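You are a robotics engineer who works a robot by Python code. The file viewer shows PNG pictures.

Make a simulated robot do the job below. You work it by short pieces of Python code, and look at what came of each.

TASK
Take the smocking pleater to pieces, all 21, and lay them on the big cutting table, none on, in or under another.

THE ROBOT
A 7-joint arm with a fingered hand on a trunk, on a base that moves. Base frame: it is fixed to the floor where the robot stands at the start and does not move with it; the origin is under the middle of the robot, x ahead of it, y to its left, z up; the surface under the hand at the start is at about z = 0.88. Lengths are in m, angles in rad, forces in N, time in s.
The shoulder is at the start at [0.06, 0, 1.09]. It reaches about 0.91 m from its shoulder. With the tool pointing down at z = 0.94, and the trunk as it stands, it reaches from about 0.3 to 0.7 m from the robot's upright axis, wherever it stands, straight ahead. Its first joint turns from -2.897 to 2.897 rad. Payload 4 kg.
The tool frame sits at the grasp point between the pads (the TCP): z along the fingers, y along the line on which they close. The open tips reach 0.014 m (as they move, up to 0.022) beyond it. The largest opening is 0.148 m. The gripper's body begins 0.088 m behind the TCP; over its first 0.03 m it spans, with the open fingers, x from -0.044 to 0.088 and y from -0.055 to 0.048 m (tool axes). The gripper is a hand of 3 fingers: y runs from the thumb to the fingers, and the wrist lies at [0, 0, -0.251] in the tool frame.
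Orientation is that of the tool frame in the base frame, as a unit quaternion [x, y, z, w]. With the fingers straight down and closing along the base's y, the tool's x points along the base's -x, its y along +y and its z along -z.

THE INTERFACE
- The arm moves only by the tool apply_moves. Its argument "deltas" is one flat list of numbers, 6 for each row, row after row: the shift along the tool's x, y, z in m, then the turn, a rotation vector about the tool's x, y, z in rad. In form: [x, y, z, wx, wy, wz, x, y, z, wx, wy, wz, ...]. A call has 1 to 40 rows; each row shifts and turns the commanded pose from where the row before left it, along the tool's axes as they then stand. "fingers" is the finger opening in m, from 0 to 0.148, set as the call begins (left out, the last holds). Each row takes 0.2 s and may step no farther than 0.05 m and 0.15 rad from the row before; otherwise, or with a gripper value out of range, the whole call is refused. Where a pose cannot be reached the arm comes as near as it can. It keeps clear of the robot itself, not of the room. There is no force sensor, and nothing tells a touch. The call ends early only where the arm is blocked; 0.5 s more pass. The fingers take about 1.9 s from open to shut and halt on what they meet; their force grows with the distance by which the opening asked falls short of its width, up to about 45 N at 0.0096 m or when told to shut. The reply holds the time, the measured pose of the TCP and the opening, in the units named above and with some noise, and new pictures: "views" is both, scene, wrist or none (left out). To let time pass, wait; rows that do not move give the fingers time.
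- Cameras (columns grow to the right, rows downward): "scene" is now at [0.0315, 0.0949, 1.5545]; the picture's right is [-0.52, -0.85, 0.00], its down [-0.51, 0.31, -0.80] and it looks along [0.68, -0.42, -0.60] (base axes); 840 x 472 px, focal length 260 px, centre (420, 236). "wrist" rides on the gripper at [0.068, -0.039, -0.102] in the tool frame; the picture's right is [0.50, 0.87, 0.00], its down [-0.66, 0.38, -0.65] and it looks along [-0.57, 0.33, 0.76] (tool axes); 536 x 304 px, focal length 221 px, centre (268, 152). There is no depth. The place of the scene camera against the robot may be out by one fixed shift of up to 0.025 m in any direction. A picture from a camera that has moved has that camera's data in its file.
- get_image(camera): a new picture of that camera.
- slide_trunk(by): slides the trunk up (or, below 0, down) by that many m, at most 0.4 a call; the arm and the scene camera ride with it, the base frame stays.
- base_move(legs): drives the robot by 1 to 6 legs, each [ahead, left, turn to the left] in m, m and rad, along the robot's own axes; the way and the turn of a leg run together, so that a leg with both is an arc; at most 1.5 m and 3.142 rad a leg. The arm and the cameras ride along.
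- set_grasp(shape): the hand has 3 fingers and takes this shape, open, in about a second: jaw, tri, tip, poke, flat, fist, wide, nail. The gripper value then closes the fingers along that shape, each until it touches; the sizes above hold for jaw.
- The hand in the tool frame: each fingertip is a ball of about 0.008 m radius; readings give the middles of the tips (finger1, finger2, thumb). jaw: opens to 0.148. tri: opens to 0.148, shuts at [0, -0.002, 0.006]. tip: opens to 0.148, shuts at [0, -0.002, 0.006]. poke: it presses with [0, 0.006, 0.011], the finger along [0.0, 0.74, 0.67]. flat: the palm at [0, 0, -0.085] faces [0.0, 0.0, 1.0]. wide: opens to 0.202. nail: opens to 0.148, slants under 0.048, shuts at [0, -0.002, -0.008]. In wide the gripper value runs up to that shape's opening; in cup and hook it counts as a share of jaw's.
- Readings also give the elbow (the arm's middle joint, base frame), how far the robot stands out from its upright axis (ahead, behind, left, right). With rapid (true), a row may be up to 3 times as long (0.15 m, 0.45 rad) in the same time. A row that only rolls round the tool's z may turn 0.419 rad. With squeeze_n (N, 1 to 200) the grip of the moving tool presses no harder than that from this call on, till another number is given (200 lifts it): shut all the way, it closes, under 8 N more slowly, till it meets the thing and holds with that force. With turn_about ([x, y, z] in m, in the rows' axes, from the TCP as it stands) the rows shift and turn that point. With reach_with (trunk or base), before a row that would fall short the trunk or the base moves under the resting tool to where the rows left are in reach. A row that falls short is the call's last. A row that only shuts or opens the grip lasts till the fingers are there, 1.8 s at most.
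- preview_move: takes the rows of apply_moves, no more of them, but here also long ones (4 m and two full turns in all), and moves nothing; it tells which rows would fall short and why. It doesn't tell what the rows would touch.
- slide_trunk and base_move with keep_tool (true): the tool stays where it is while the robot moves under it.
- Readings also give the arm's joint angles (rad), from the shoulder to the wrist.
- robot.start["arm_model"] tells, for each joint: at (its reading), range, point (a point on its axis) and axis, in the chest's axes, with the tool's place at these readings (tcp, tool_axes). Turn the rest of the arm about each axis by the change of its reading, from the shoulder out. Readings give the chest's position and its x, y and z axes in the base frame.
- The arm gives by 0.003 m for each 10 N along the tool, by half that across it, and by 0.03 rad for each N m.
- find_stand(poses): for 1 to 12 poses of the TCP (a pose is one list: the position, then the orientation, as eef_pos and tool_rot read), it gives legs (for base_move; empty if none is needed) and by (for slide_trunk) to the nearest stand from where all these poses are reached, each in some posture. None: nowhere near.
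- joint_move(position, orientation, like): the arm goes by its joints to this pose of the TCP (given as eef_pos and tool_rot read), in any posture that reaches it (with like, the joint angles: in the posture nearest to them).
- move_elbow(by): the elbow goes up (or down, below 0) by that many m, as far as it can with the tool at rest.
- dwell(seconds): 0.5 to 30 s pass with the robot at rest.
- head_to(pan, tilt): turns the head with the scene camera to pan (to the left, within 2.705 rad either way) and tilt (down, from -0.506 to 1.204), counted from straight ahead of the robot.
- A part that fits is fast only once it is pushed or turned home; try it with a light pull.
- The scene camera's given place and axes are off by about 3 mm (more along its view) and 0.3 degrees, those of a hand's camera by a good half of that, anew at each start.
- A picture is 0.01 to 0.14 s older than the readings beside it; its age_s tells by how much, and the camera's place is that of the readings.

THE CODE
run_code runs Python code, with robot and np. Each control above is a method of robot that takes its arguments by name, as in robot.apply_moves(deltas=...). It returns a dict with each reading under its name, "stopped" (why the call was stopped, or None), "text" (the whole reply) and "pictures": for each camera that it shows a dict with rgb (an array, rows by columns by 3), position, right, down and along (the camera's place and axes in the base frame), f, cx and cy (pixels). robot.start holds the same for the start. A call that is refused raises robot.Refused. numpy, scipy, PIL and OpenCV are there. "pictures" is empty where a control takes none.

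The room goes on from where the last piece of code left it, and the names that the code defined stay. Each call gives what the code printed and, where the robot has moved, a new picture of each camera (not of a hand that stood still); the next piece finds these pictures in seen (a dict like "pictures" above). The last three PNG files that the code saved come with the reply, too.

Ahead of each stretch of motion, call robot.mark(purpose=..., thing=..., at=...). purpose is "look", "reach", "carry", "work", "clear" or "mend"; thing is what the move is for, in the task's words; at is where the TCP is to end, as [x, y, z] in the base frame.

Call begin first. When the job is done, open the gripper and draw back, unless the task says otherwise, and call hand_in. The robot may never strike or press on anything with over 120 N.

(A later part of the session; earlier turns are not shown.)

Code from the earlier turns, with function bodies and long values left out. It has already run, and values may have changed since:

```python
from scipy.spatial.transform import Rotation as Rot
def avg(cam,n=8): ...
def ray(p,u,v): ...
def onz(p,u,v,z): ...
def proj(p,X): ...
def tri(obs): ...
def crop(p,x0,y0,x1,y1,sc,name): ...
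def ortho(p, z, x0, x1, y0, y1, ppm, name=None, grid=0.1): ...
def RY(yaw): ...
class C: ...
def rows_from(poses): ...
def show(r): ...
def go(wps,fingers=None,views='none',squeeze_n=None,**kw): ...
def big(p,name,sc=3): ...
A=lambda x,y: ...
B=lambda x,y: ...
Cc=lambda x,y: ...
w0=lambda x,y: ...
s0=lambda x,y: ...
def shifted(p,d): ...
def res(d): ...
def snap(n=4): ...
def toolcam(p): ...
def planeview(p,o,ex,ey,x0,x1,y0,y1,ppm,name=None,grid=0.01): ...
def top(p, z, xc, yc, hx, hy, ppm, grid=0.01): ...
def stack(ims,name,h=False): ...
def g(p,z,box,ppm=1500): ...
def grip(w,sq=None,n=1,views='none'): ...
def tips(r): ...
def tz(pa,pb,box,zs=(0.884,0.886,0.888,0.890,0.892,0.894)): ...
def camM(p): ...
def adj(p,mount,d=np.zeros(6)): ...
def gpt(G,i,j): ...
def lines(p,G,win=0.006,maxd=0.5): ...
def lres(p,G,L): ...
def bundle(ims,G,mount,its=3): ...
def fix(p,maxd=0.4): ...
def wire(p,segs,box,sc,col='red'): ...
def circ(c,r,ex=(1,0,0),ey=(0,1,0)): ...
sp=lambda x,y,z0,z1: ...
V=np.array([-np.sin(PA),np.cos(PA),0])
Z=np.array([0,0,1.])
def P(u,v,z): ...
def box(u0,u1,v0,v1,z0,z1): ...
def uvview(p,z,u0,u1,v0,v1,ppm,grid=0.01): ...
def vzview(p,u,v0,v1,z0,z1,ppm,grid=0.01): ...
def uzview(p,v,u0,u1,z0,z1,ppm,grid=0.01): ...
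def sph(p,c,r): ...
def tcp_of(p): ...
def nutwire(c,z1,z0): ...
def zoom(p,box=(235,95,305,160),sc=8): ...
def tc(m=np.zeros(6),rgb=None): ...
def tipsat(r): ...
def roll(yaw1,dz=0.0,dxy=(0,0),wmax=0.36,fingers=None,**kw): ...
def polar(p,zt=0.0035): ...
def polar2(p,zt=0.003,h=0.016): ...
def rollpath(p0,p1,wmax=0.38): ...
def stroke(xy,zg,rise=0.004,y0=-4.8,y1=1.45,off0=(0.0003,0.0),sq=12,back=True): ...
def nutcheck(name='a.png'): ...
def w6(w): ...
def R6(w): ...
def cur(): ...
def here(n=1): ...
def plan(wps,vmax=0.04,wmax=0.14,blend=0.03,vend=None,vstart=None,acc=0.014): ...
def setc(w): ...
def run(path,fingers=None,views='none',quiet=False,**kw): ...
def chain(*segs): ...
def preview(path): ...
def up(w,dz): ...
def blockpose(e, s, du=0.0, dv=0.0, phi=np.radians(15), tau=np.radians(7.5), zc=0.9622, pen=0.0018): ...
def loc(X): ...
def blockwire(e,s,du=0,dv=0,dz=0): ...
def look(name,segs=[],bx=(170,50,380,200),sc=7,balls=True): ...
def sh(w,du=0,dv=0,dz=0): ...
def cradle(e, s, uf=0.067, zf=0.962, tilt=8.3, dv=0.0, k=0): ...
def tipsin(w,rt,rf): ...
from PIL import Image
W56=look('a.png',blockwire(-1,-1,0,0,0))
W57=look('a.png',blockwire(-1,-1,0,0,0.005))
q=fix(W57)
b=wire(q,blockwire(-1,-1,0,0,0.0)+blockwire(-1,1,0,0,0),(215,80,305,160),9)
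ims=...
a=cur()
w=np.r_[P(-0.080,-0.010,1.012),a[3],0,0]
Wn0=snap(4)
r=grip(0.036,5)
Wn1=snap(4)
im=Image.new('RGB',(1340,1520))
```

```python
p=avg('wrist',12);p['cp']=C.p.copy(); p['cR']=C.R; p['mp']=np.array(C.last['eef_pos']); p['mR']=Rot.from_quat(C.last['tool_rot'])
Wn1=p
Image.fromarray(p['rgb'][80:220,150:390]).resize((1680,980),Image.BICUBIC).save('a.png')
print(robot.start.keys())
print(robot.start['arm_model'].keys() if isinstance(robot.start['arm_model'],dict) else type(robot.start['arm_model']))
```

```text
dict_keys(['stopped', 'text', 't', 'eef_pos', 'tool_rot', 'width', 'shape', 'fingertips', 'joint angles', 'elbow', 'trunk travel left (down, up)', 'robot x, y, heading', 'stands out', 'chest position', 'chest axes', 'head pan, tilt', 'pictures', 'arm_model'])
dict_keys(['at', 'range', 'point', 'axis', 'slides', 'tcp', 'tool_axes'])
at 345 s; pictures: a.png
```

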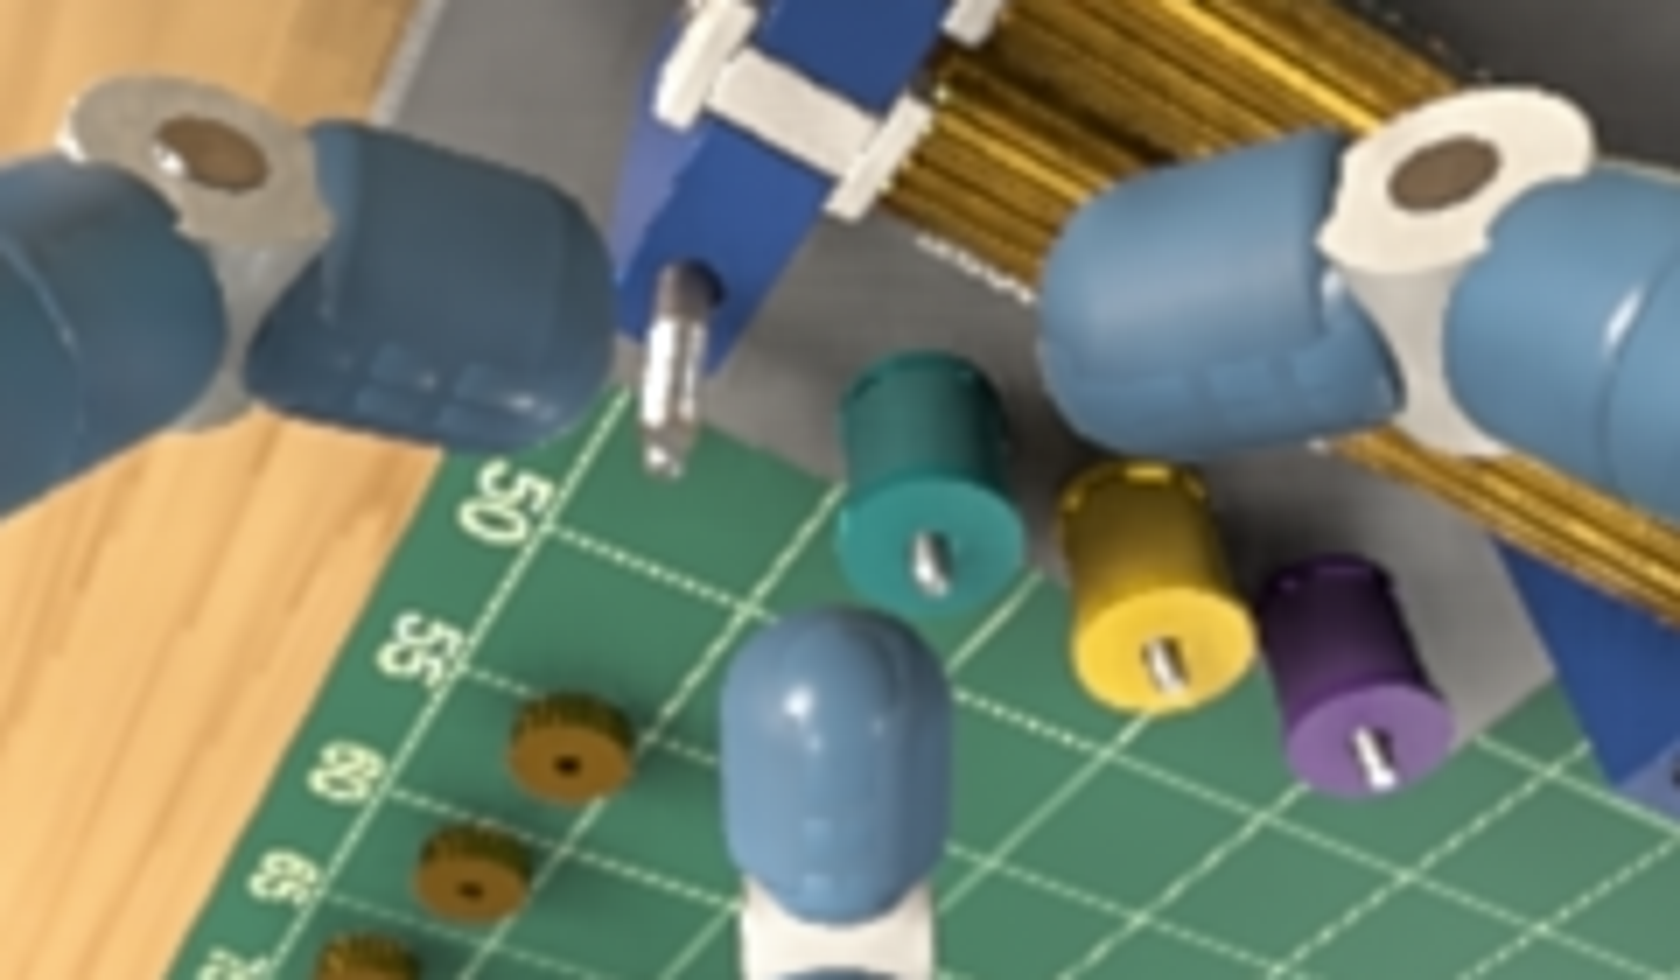

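```python
def toolray(px,py):
    r=np.array([0.50,0.87,0.0]);d=np.array([-0.66,0.38,-0.65]);a=np.array([-0.57,0.33,0.76])
    p=Wn1;t,R=tcp_of(p);q=fix(p)
    o=R.inv().apply(q['position']-t)
    v=R.inv().apply(np.array(q['along'])+np.array(q['right'])*(px-q['cx'])/q['f']+np.array(q['down'])*(py-q['cy'])/q['f'])
    return o,v
for nm,(px,py),hw in (('DIP',(150+210/7,80+152/7),0.007),('PIP',(250/2.5,(1085-760)/2.5),0.009)):
    for h in (hw-0.002,hw,hw+0.002):
        o,v=toolray(px-0.5,py-0.5);s=(h-o[0])/v[0];print(nm,h,((o+s*v)*1000).round(1))
# open
for nm,(px,py),hw in (('DIPopen',(254/2.5,174/2.5),0.007),('PIPopen',(175/2.5,317/2.5),0.009)):
    for h in (hw-0.002,hw,hw+0.002):
        o,v=toolray(px-0.5,py-0.5);s=(h-o[0])/v[0];print(nm,h,((o+s*v)*1000).round(1))
ims=[uvview(Wn1,0.961,-0.11,-0.06,-0.04,0.04,12000)]
ims[0].save('a.png');print(loc(fix(Wn1)['position']))
```

```text
DIP 0.005 [  5.  -49.6  -9.1]
DIP 0.007 [  7.  -49.3 -12.1]
DIP 0.009000000000000001 [  9.  -48.9 -15. ]
PIP 0.006999999999999999 [  7.  -63.9 -43.7]
PIP 0.009 [  9.  -63.1 -45.6]
PIP 0.011 [ 11.  -62.2 -47.5]
DIPopen 0.005 [  5.  -80.  -11.3]
DIPopen 0.007 [  7.  -78.7 -14.2]
DIPopen 0.009000000000000001 [  9.  -77.3 -17. ]
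PIPopen 0.006999999999999999 [  7.  -70.1 -46.5]
PIPopen 0.009 [  9.  -69.  -48.3]
PIPopen 0.011 [ 11.  -68.  -50.1]
[-119.3785   56.3046 1110.529 ]
at 345 s; pictures: a.png
```

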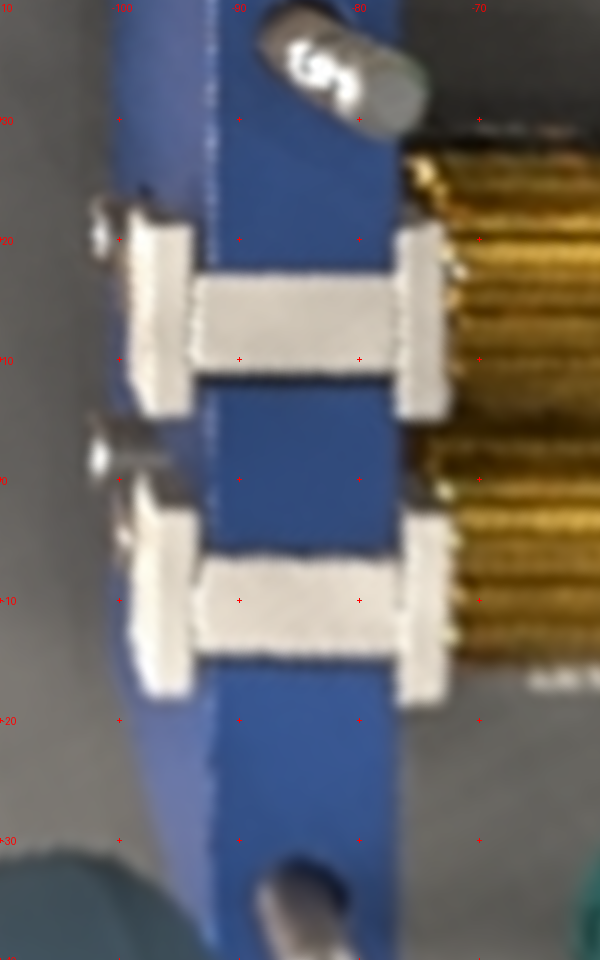

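```python
t,R=tcp_of(Wn1);off=t-C.p;print('free offset',(off*1000).round(1),(R*C.R.inv()).as_rotvec().round(4))
yaw=C.yaw
w=np.r_[P(-0.0738,-0.0110,0.9585)-off,yaw,0,0]
robot.mark(purpose='reach',thing='near right bearing block',at=w[:3].tolist())
r=run(plan([up(w,0.02),w],vend=0.004,acc=0.008),fingers=0.047)
tips(r)
W58=look('a.png',blockwire(-1,-1,0,0.001,0),bx=(150,50,390,200))
```

```text
free offset [-0.6  0.4 -0.3] [-0.0009  0.0026  0.0021]
t 346.4 pos [0.4965, 0.0136, 0.9566] err [-0.4  1.3 -2.2] rot err [-0.001  0.001  0.005] w 0.0476 q [-0.164, 0.515, -0.164, 1.909, 0.117, 0.73, -0.134] stop None
tips [[26.9, 15.8, -8.0], [-26.9, 16.3, -7.9], [-0.2, -31.5, -7.8]] circle c(tool) [-0.2 -0.1] base [-0.1 -0.2] d 46.8
tcp-cmd [-0.4  0.8 -1.4] 116
tips uvz [[-57.8, 16.3, 965.5], [-57.1, -37.5, 965.4], [-105.0, -11.0, 965.3]]
at 346 s; pictures: scene, wrist, a.png
```

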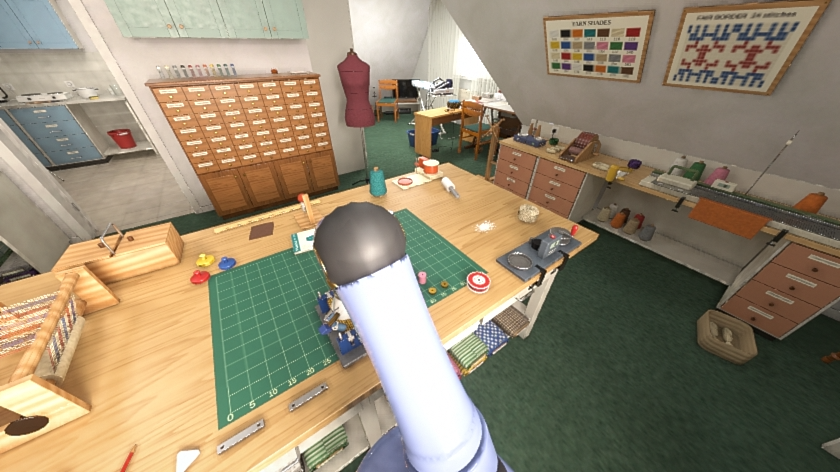

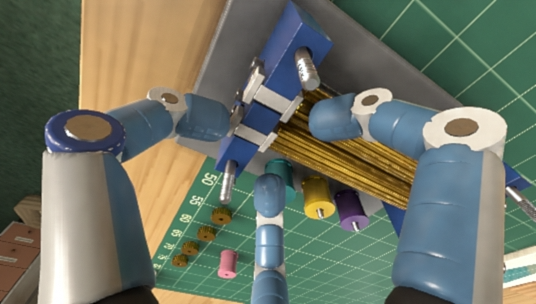

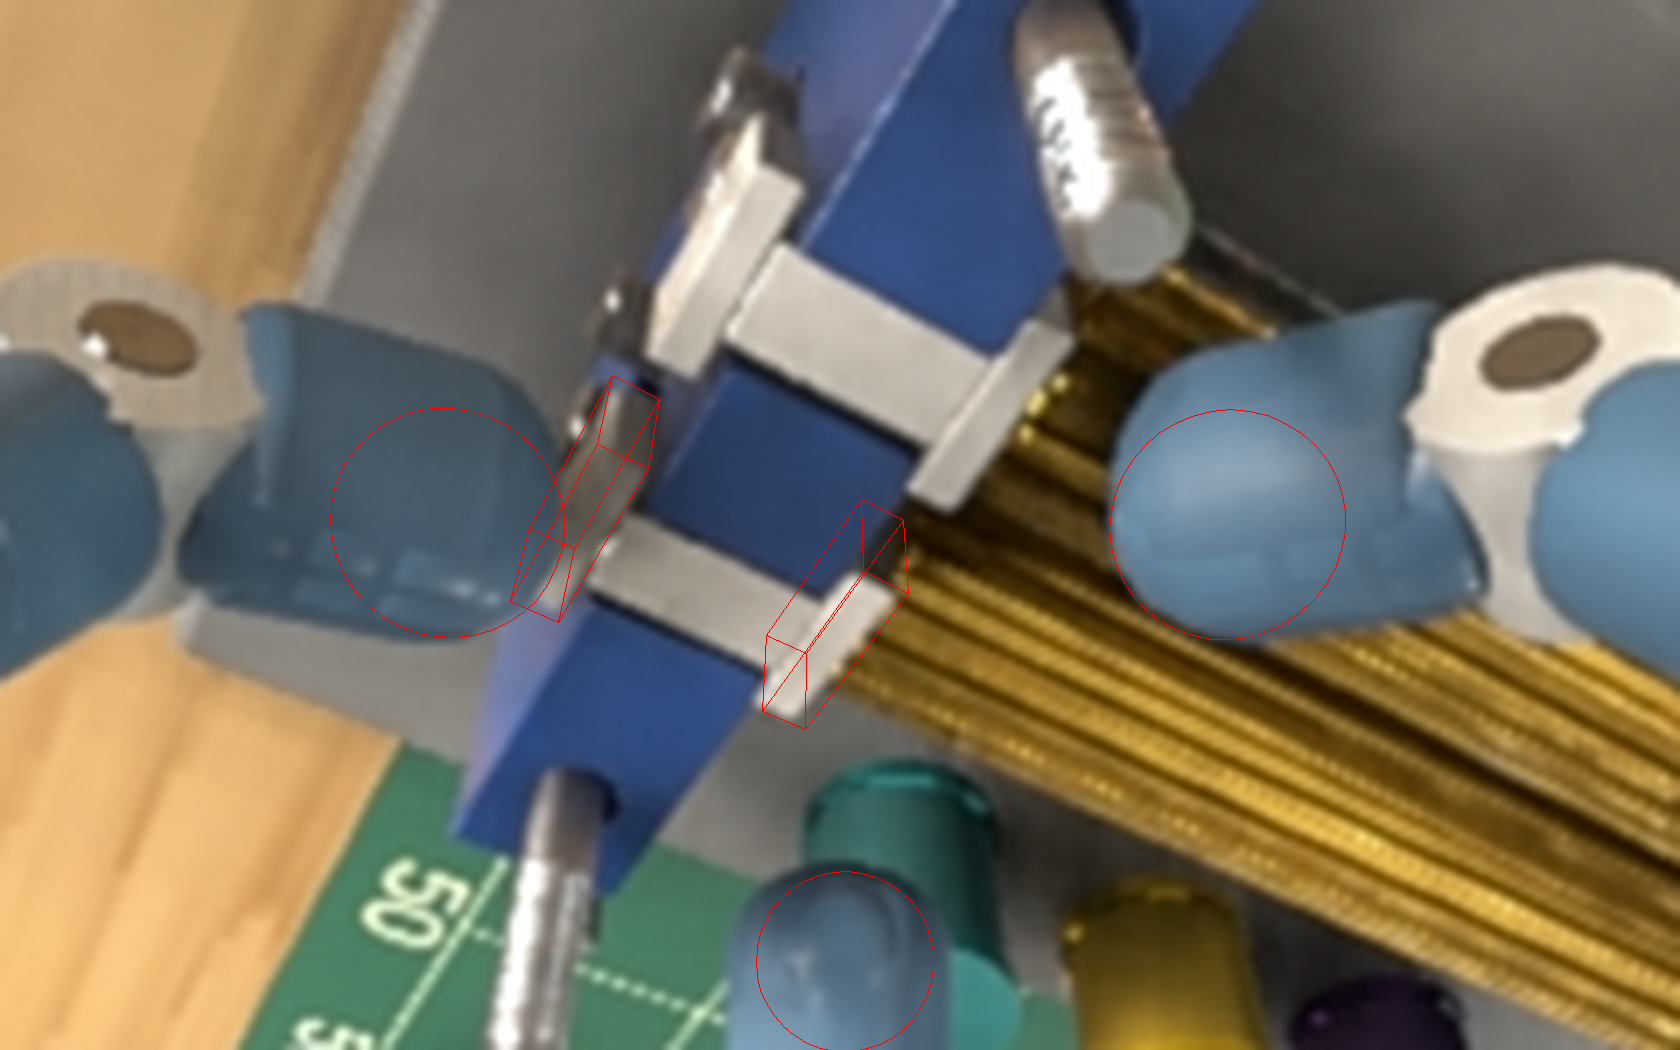

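```python
a=cur()
r=run([up(a,-0.0015),up(a,-0.003)])
tips(r)
W59=look('a.png',blockwire(-1,-1,0,0.001,0),bx=(150,50,390,200))
```

```text
t 347.1 pos [0.4977, 0.0134, 0.9548] err [ 0.8  1.1 -1. ] rot err [0.    0.    0.005] w 0.0478 q [-0.161, 0.52, -0.162, 1.908, 0.12, 0.724, -0.138] stop None
tips [[26.9, 14.7, -8.7], [-26.9, 16.3, -7.9], [-0.2, -31.5, -7.8]] circle c(tool) [-0.5 -0.3] base [-0.3 -0.5] d 46.4
tcp-cmd [ 0.9  1.  -0.1] 120
tips uvz [[-57.6, 16.4, 964.4], [-55.8, -37.4, 963.6], [-103.7, -10.8, 963.5]]
at 347 s; pictures: scene, wrist, a.png
```

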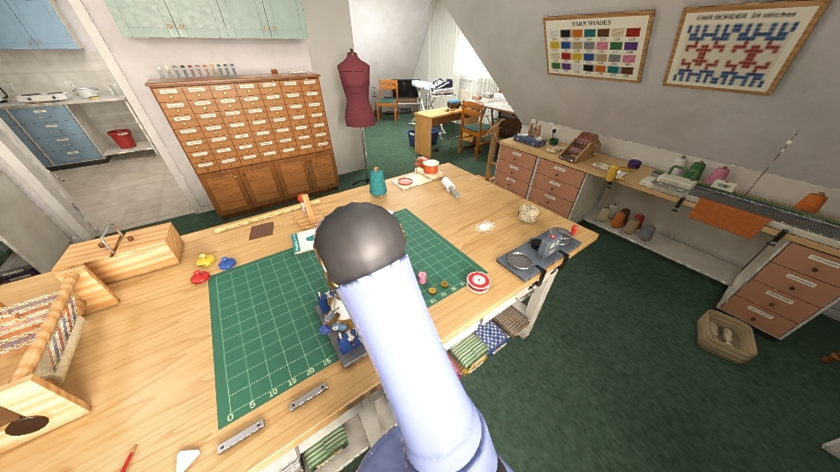

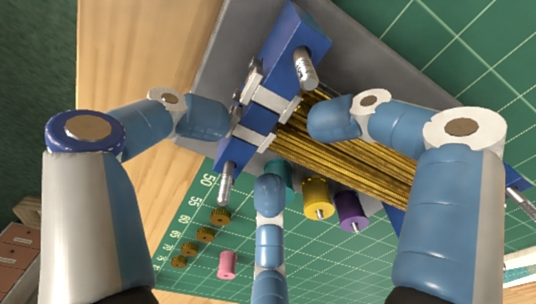

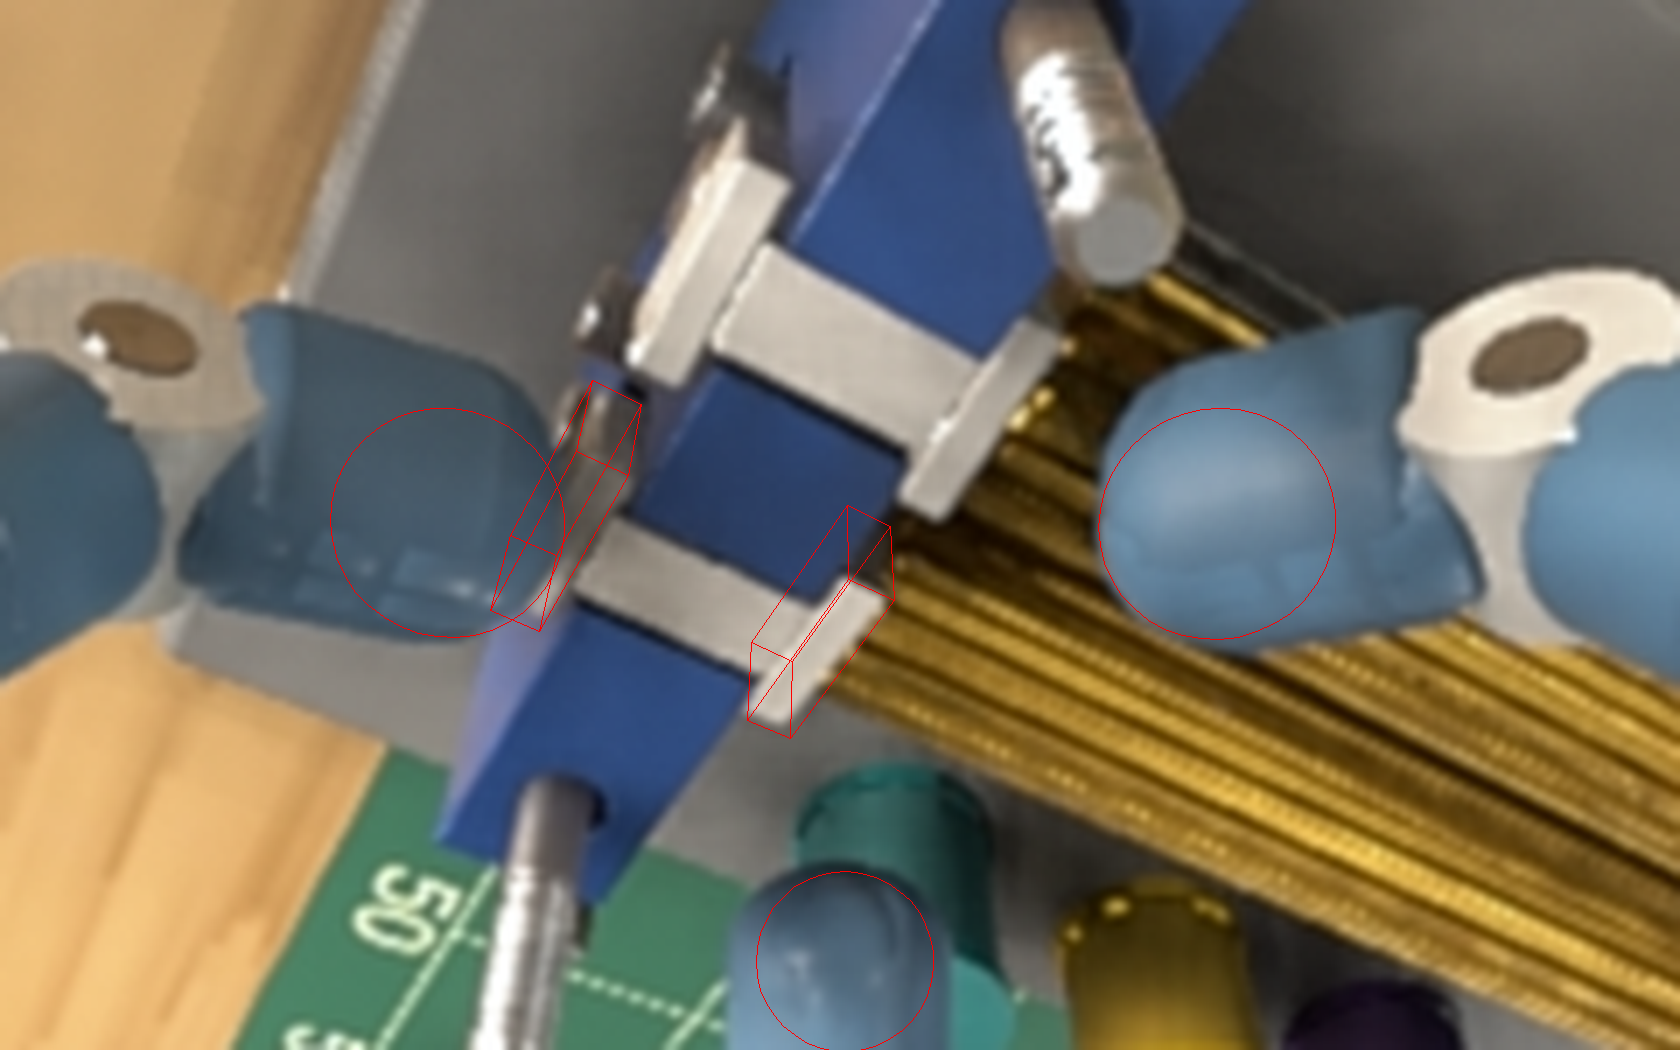

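```python
def pinch(e,s,uc=0.0845,vc=None,phA=42,phB=17,zA=0.9612,zB=0.9575,tilt=17,h=0.0062,hl=0.0128,hw=0.008,third=0):
    # A: inner corner on the free side, B: outer corner on the neighbour's side. third: index of the idle digit (0 f1, 1 f2, 2 thumb)
    vc=s*0.0119+0.0014 if vc is None else vc
    a,b=np.radians([phA,phB])
    A=P(e*(uc-hl-h*np.cos(a)),vc+s*(hw+h*np.sin(a)),zA);B=P(e*(uc+hl+h*np.cos(b)),vc-s*(hw+h*np.sin(b)),zB)
    l=(B-A)/np.linalg.norm(B-A);r=np.linalg.norm(B-A)/np.sqrt(3)
    n=np.cross(Z,l);n/=np.linalg.norm(n)
    if n@(-s*V)<0:n=-n
    m=np.cross(l,n);m*=np.sign(m[2]);t=np.radians(tilt);n2=n*np.cos(t)+m*np.sin(t);upv=m*np.cos(t)-n*np.sin(t)
    c=(A+B)/2+n2*r/2
    d=[np.array([.866,.5,0]),np.array([-.866,.5,0]),np.array([0,-1.,0])][third]
    Rm=Rot.align_vectors([-upv,n2],[[0,0,1],d])[0]
    ax=np.cross(Z,upv);tv=ax/np.linalg.norm(ax)*np.arccos(upv[2])
    x0=(Rot.from_rotvec(-tv)*Rm).apply([0,1,0]);yaw=np.arctan2(x0[1],x0[0])-np.pi/2
    if yaw>1.6:yaw-=2*np.pi
    w=np.r_[c+upv*0.006,yaw,tv[:2]]
    assert (R6(w)*Rm.inv()).magnitude()<1e-3,(R6(w)*Rm.inv()).magnitude()
    return w,2*r-0.016
wp,ww=pinch(-1,-1);print(wp,ww,tipsin(wp,0.008+ww/2,0.008+ww/2),tipsin(wp,0.0295,0.0295))
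a=cur();top_=up(a,0.038)
robot.mark(purpose='mend',thing='near right bearing block',at=wp[:3].tolist())
run(plan([top_]))
r=robot.set_grasp(shape='jaw');C.last=r
pre=up(wp,0.014)
path=plan([up(wp,0.028),pre],wmax=0.07)
r=run(path,fingers=0.043);tips(r)
W60=look('a.png',blockwire(-1,-1,0.0005,0.001,0),bx=(150,50,390,200))
```

```text
[ 0.4889  0.0205  0.9686 -1.5156  0.2241 -0.2126] 0.033014858649439614 [[-67.7, 18.9, 970.1], [-67.1, -22.6, 961.2], [-103.2, -0.7, 957.5]] [[-65.3, 23.0, 971.5], [-64.6, -27.0, 960.9], [-108.1, -0.5, 956.4]]
t 348.3 pos [0.4975, 0.0138, 0.9933] err [ 0.6  1.5 -0.5] rot err [-0.001  0.001  0.005] w 0.0479 q [-0.171, 0.449, -0.173, 1.881, 0.099, 0.82, -0.12] stop None
t 351.0 pos [0.487, 0.0204, 0.9806] err [-1.9 -0.1 -2. ] rot err [-0.003  0.002  0.003] w 0.0548 q [0.105, 0.353, 0.017, 2.128, 0.487, 0.52, -0.557] stop None
tips [[28.4, 16.3, 6.2], [-27.9, 16.2, 5.8], [-0.8, -39.0, 5.8]] circle c(tool) [ 0.3 -4.2] base [-4.1  0.2] d 53.6
tcp-cmd [-1.   0.6 -1.2] 183
tips uvz [[-64.9, 26.5, 985.0], [-64.1, -28.7, 973.6], [-118.4, -0.5, 967.1]]
at 351 s; pictures: scene, wrist, a.png
```

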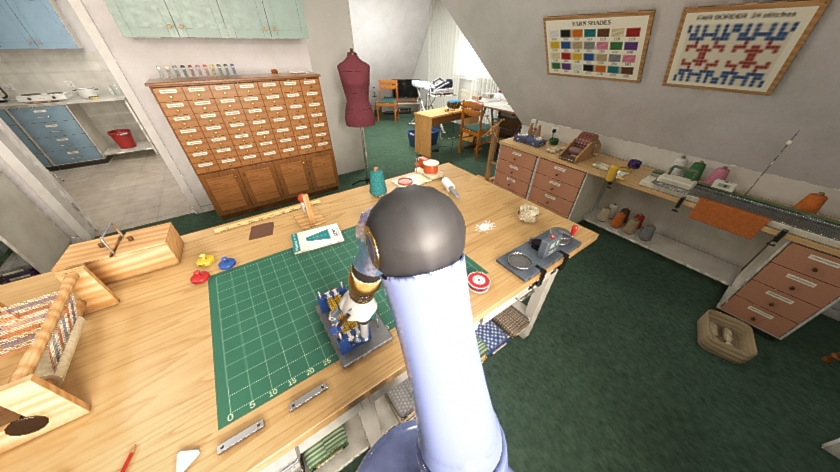

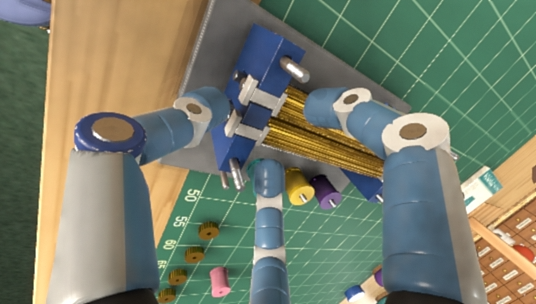

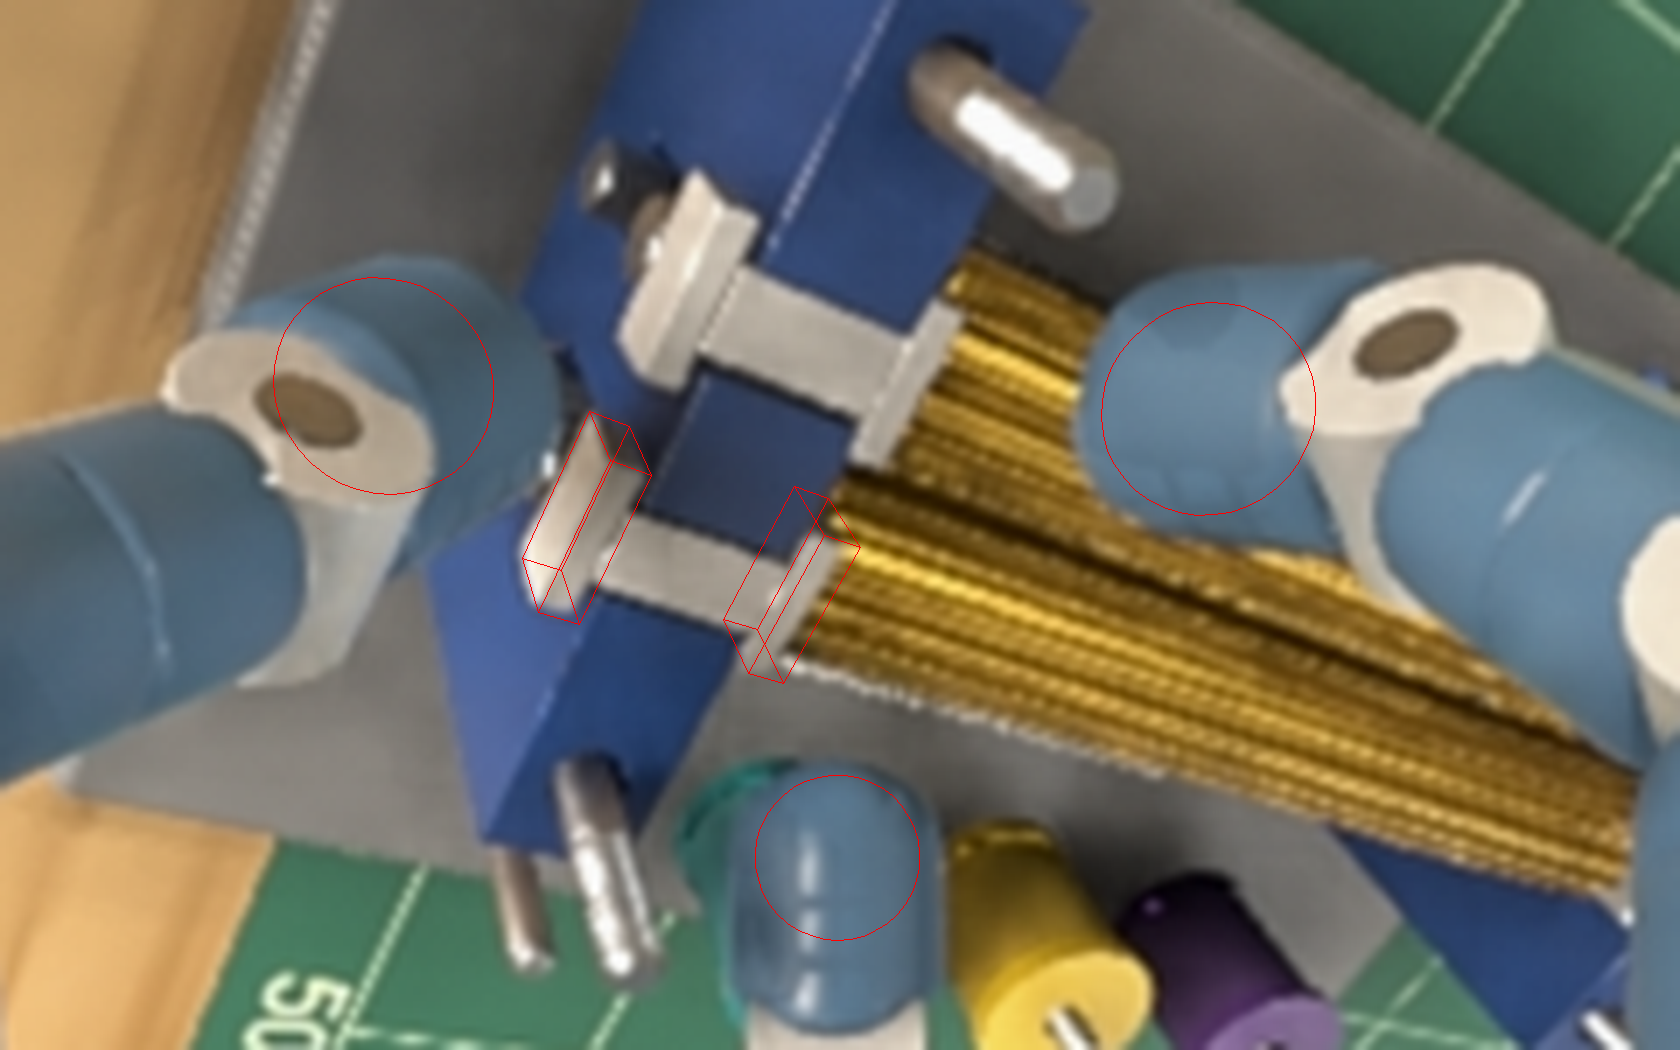

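```python
W61=snap(6)
t,R=tcp_of(W61);print('tcp-cmd',((t-C.p)*1000).round(1),(R*C.R.inv()).as_rotvec().round(4))
uvview(W61,0.961,-0.11,-0.06,-0.04,0.04,12000).save('a.png');print(loc(fix(W61)['position']))
```

```text
tcp-cmd [-1.   0.6 -1.2] [0.0001 0.0012 0.0034]
[-142.5753   42.9203 1080.7445]
at 351 s; pictures: a.png
```

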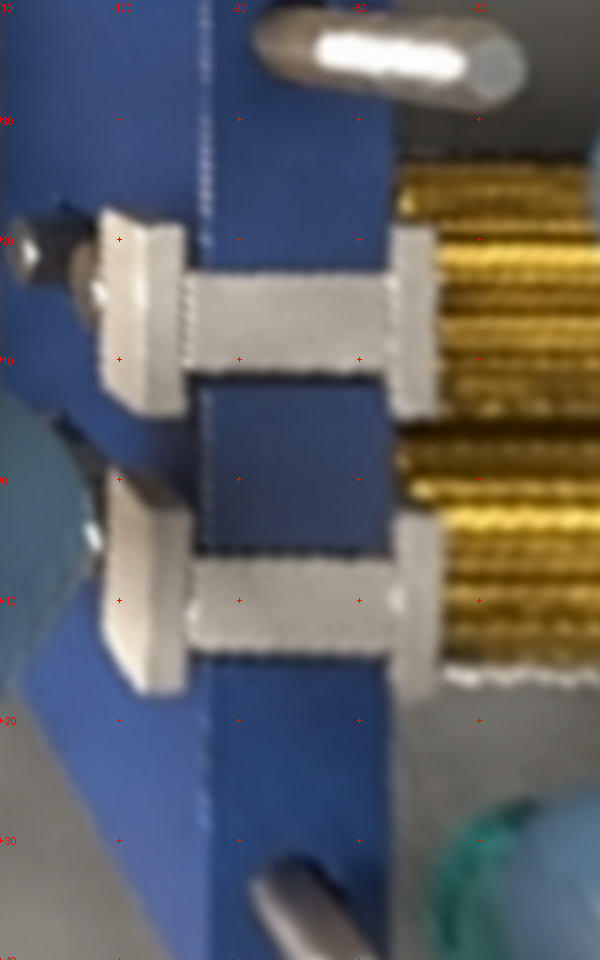

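```python
off=t-C.p
wp,ww=pinch(-1,-1,uc=0.0852,vc=-0.0104,hl=0.0126,hw=0.0078,zA=0.9608);wp[:3]-=off
robot.mark(purpose='reach',thing='near right bearing block',at=wp[:3].tolist())
r=run(plan([wp],acc=0.005));tips(r)
r=grip(ww-0.005,8,2)
W62=look('a.png',blockwire(-1,-1,0.0,0.001,0),bx=(150,50,390,200))
```

```text
t 352.1 pos [0.4882, 0.0224, 0.9675] err [-0.9  2.5 -2.1] rot err [-0.001  0.001  0.   ] w 0.0441 q [0.12, 0.389, 0.031, 2.126, 0.506, 0.497, -0.585] stop None
tips [[25.1, 15.1, 4.4], [-24.8, 14.7, 6.6], [0.4, -28.9, 6.3]] circle c(tool) [0.3 0.1] base [0.1 0.3] d 42.0
t 353.5 pos [0.4892, 0.0194, 0.9693] err [ 0.1 -0.5 -0.3] rot err [-0.003  0.002  0.002] w 0.0299 q [0.119, 0.387, 0.028, 2.126, 0.503, 0.497, -0.581] stop None
tips [[15.0, 9.2, 4.4], [-20.1, 11.3, 5.7], [-0.7, -22.6, 5.3]] circle c(tool) [-3.3 -1.6] base [-1.3 -3.2] d 26.4
tcp-cmd [-0.5 -0.7 -1. ] 195
tips uvz [[-71.3, 11.3, 969.6], [-68.4, -22.8, 961.3], [-101.9, -3.0, 958.6]]
at 354 s; pictures: scene, wrist, a.png
```

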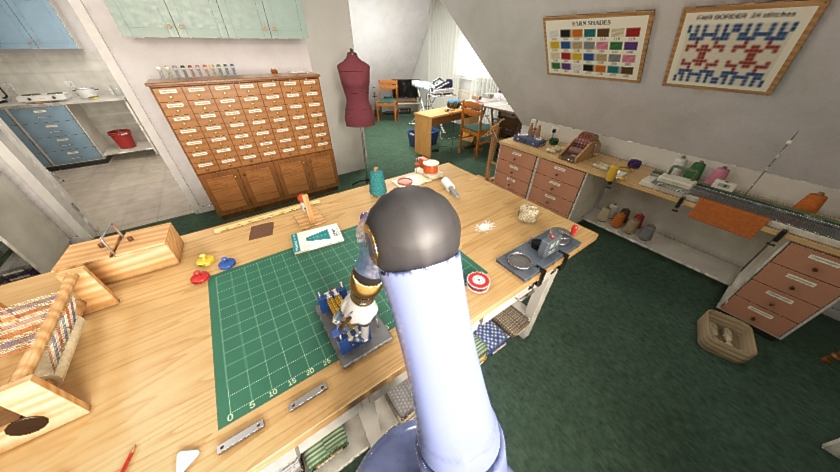

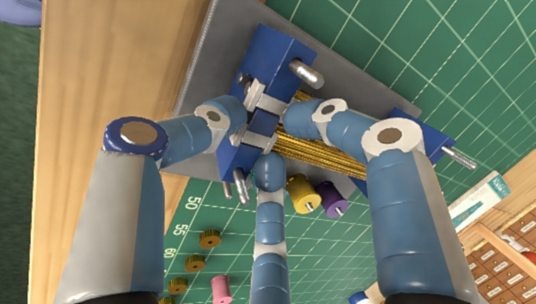

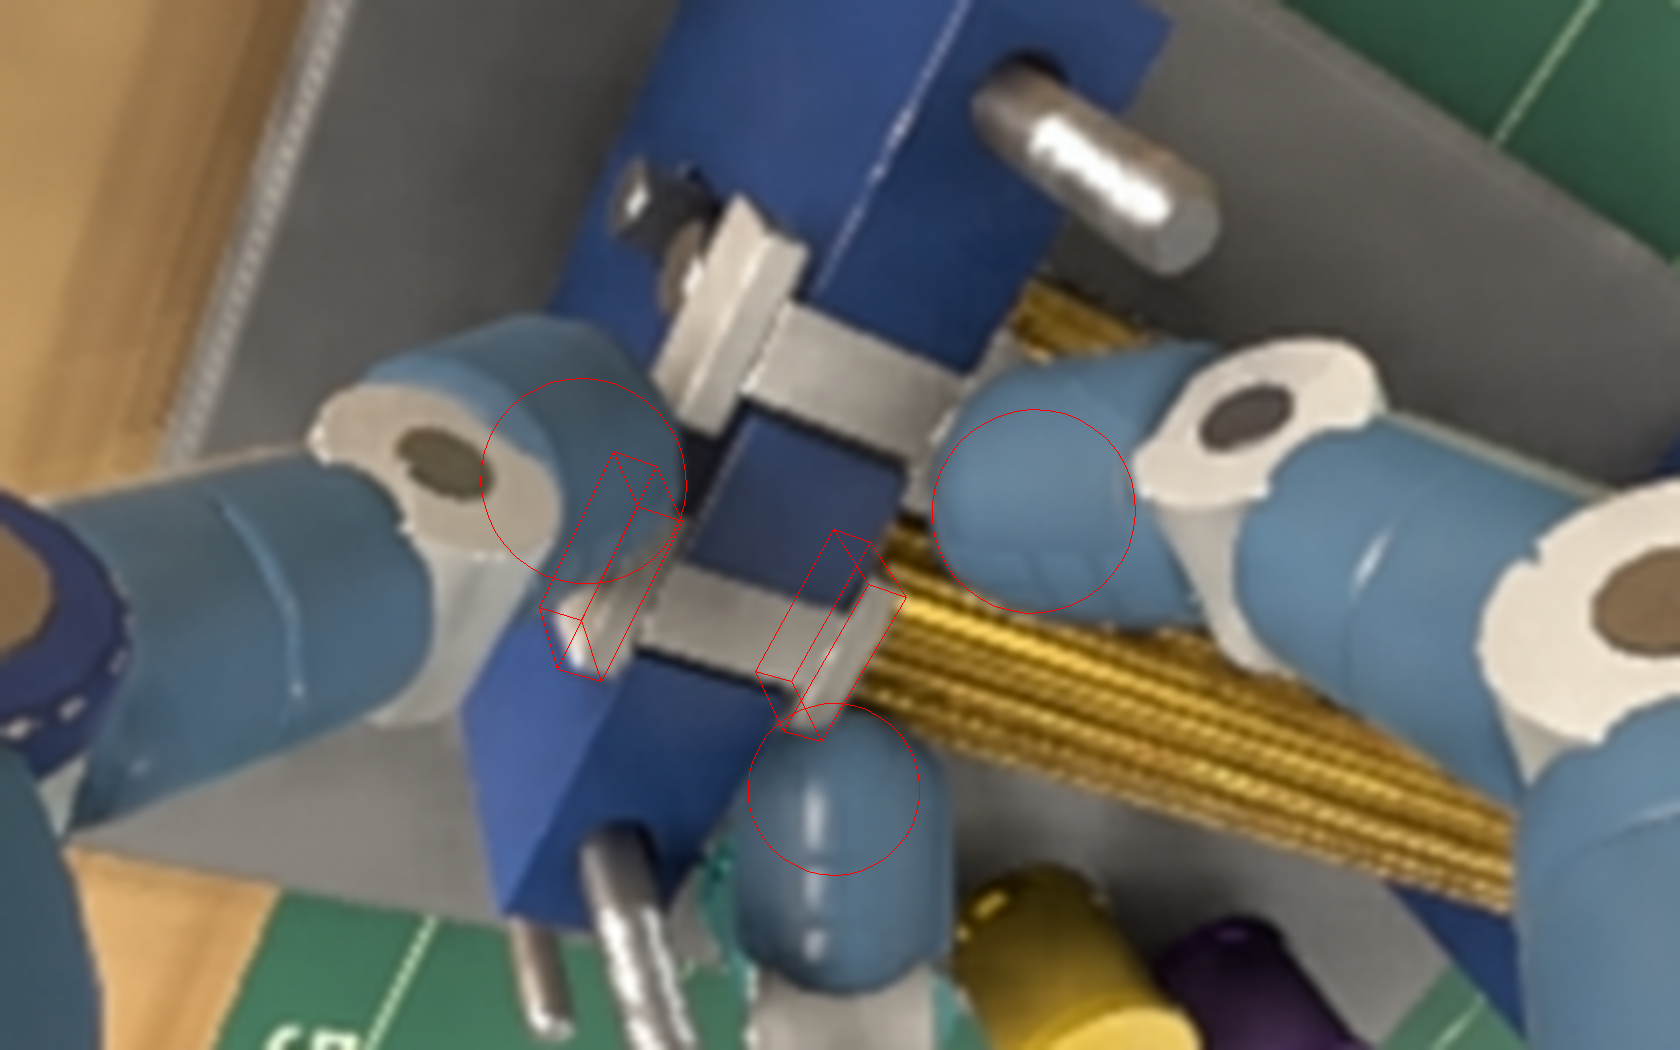

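```python
a=cur();c=sh(a,0.0,-0.0007,0.002)
robot.mark(purpose='carry',thing='near right bearing block',at=[0.44,-0.31,0.90])
r=run([c,up(c,0.0025),up(c,0.005)]);tips(r)
W63=look('a.png',blockwire(-1,-1,0.0005,0.001,0.007),bx=(150,50,390,200))
```

```text
t 354.6 pos [0.4877, 0.0188, 0.9758] err [-1.5 -0.4 -0.8] rot err [-0.003  0.002  0.002] w 0.0281 q [0.117, 0.37, 0.021, 2.124, 0.492, 0.518, -0.571] stop None
tips [[13.1, 7.5, 3.5], [-16.2, 9.3, 5.0], [0.1, -20.8, 4.7]] circle c(tool) [-2.2 -2.6] base [-2.4 -2.3] d 20.7
tcp-cmd [-1.5 -1.  -0.7] 190
tips uvz [[-74.2, 8.3, 977.0], [-71.6, -20.0, 969.7], [-101.3, -3.3, 967.1]]
at 355 s; pictures: scene, wrist, a.png
```

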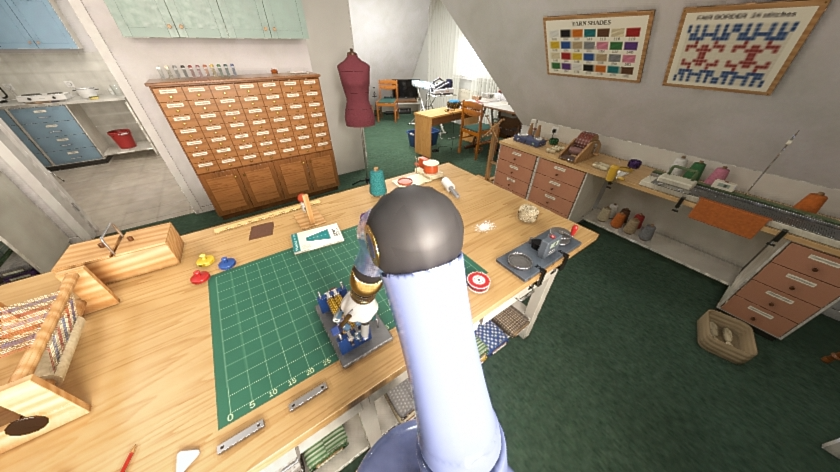

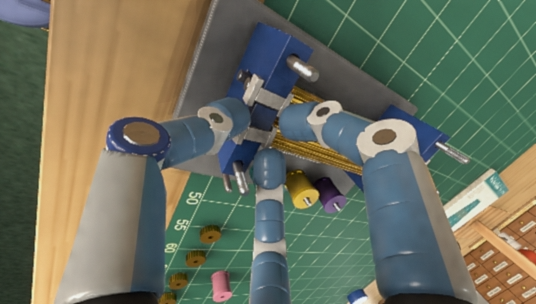

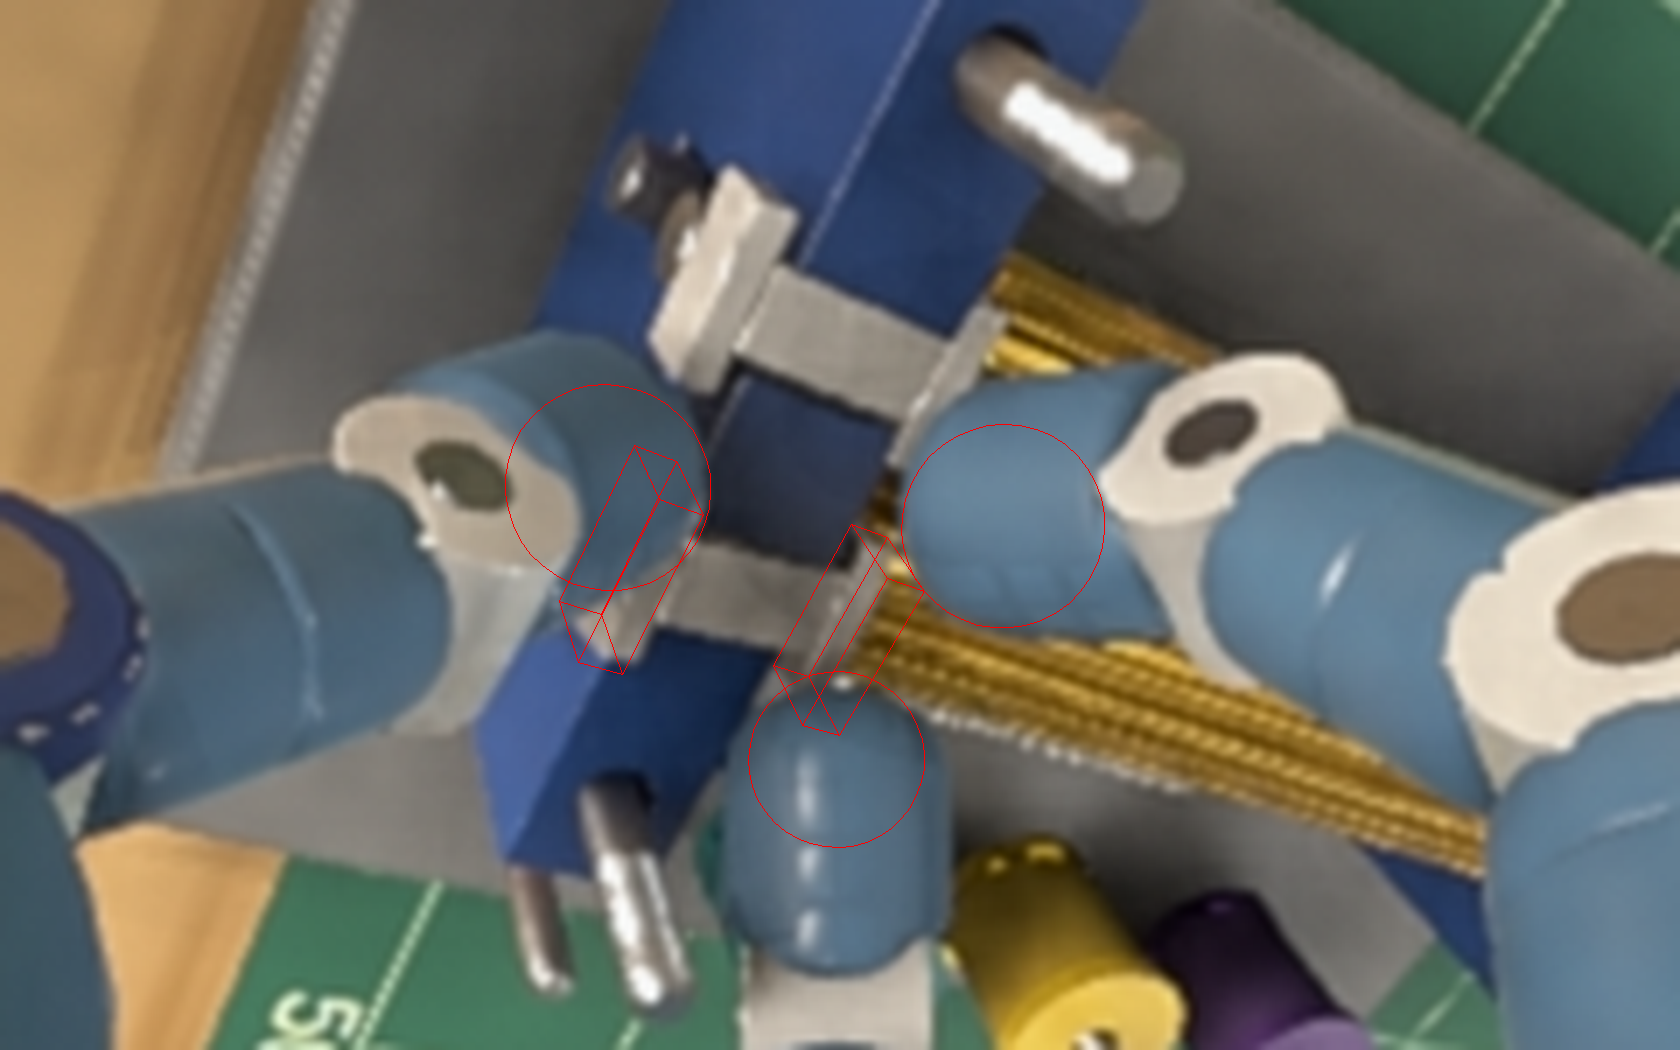

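```python
W64=snap(8)
ims=[uvview(p,0.961,-0.11,-0.06,-0.035,0.03,12000) for p in (W62,W64)]
im=Image.new('RGB',(ims[0].width*2,ims[0].height));im.paste(ims[0],(0,0));im.paste(ims[1],(ims[0].width,0));im.save('a.png')
print(loc(fix(W62)['position']),loc(fix(W64)['position']))
Image.fromarray(W64['rgb'][95:175,215:305]).resize((1260,1120),Image.BICUBIC).save('b.png')
```

```text
[-141.1773   40.5055 1068.6336] [-142.0971   39.2633 1076.1385]
at 355 s; pictures: a.png, b.png
```

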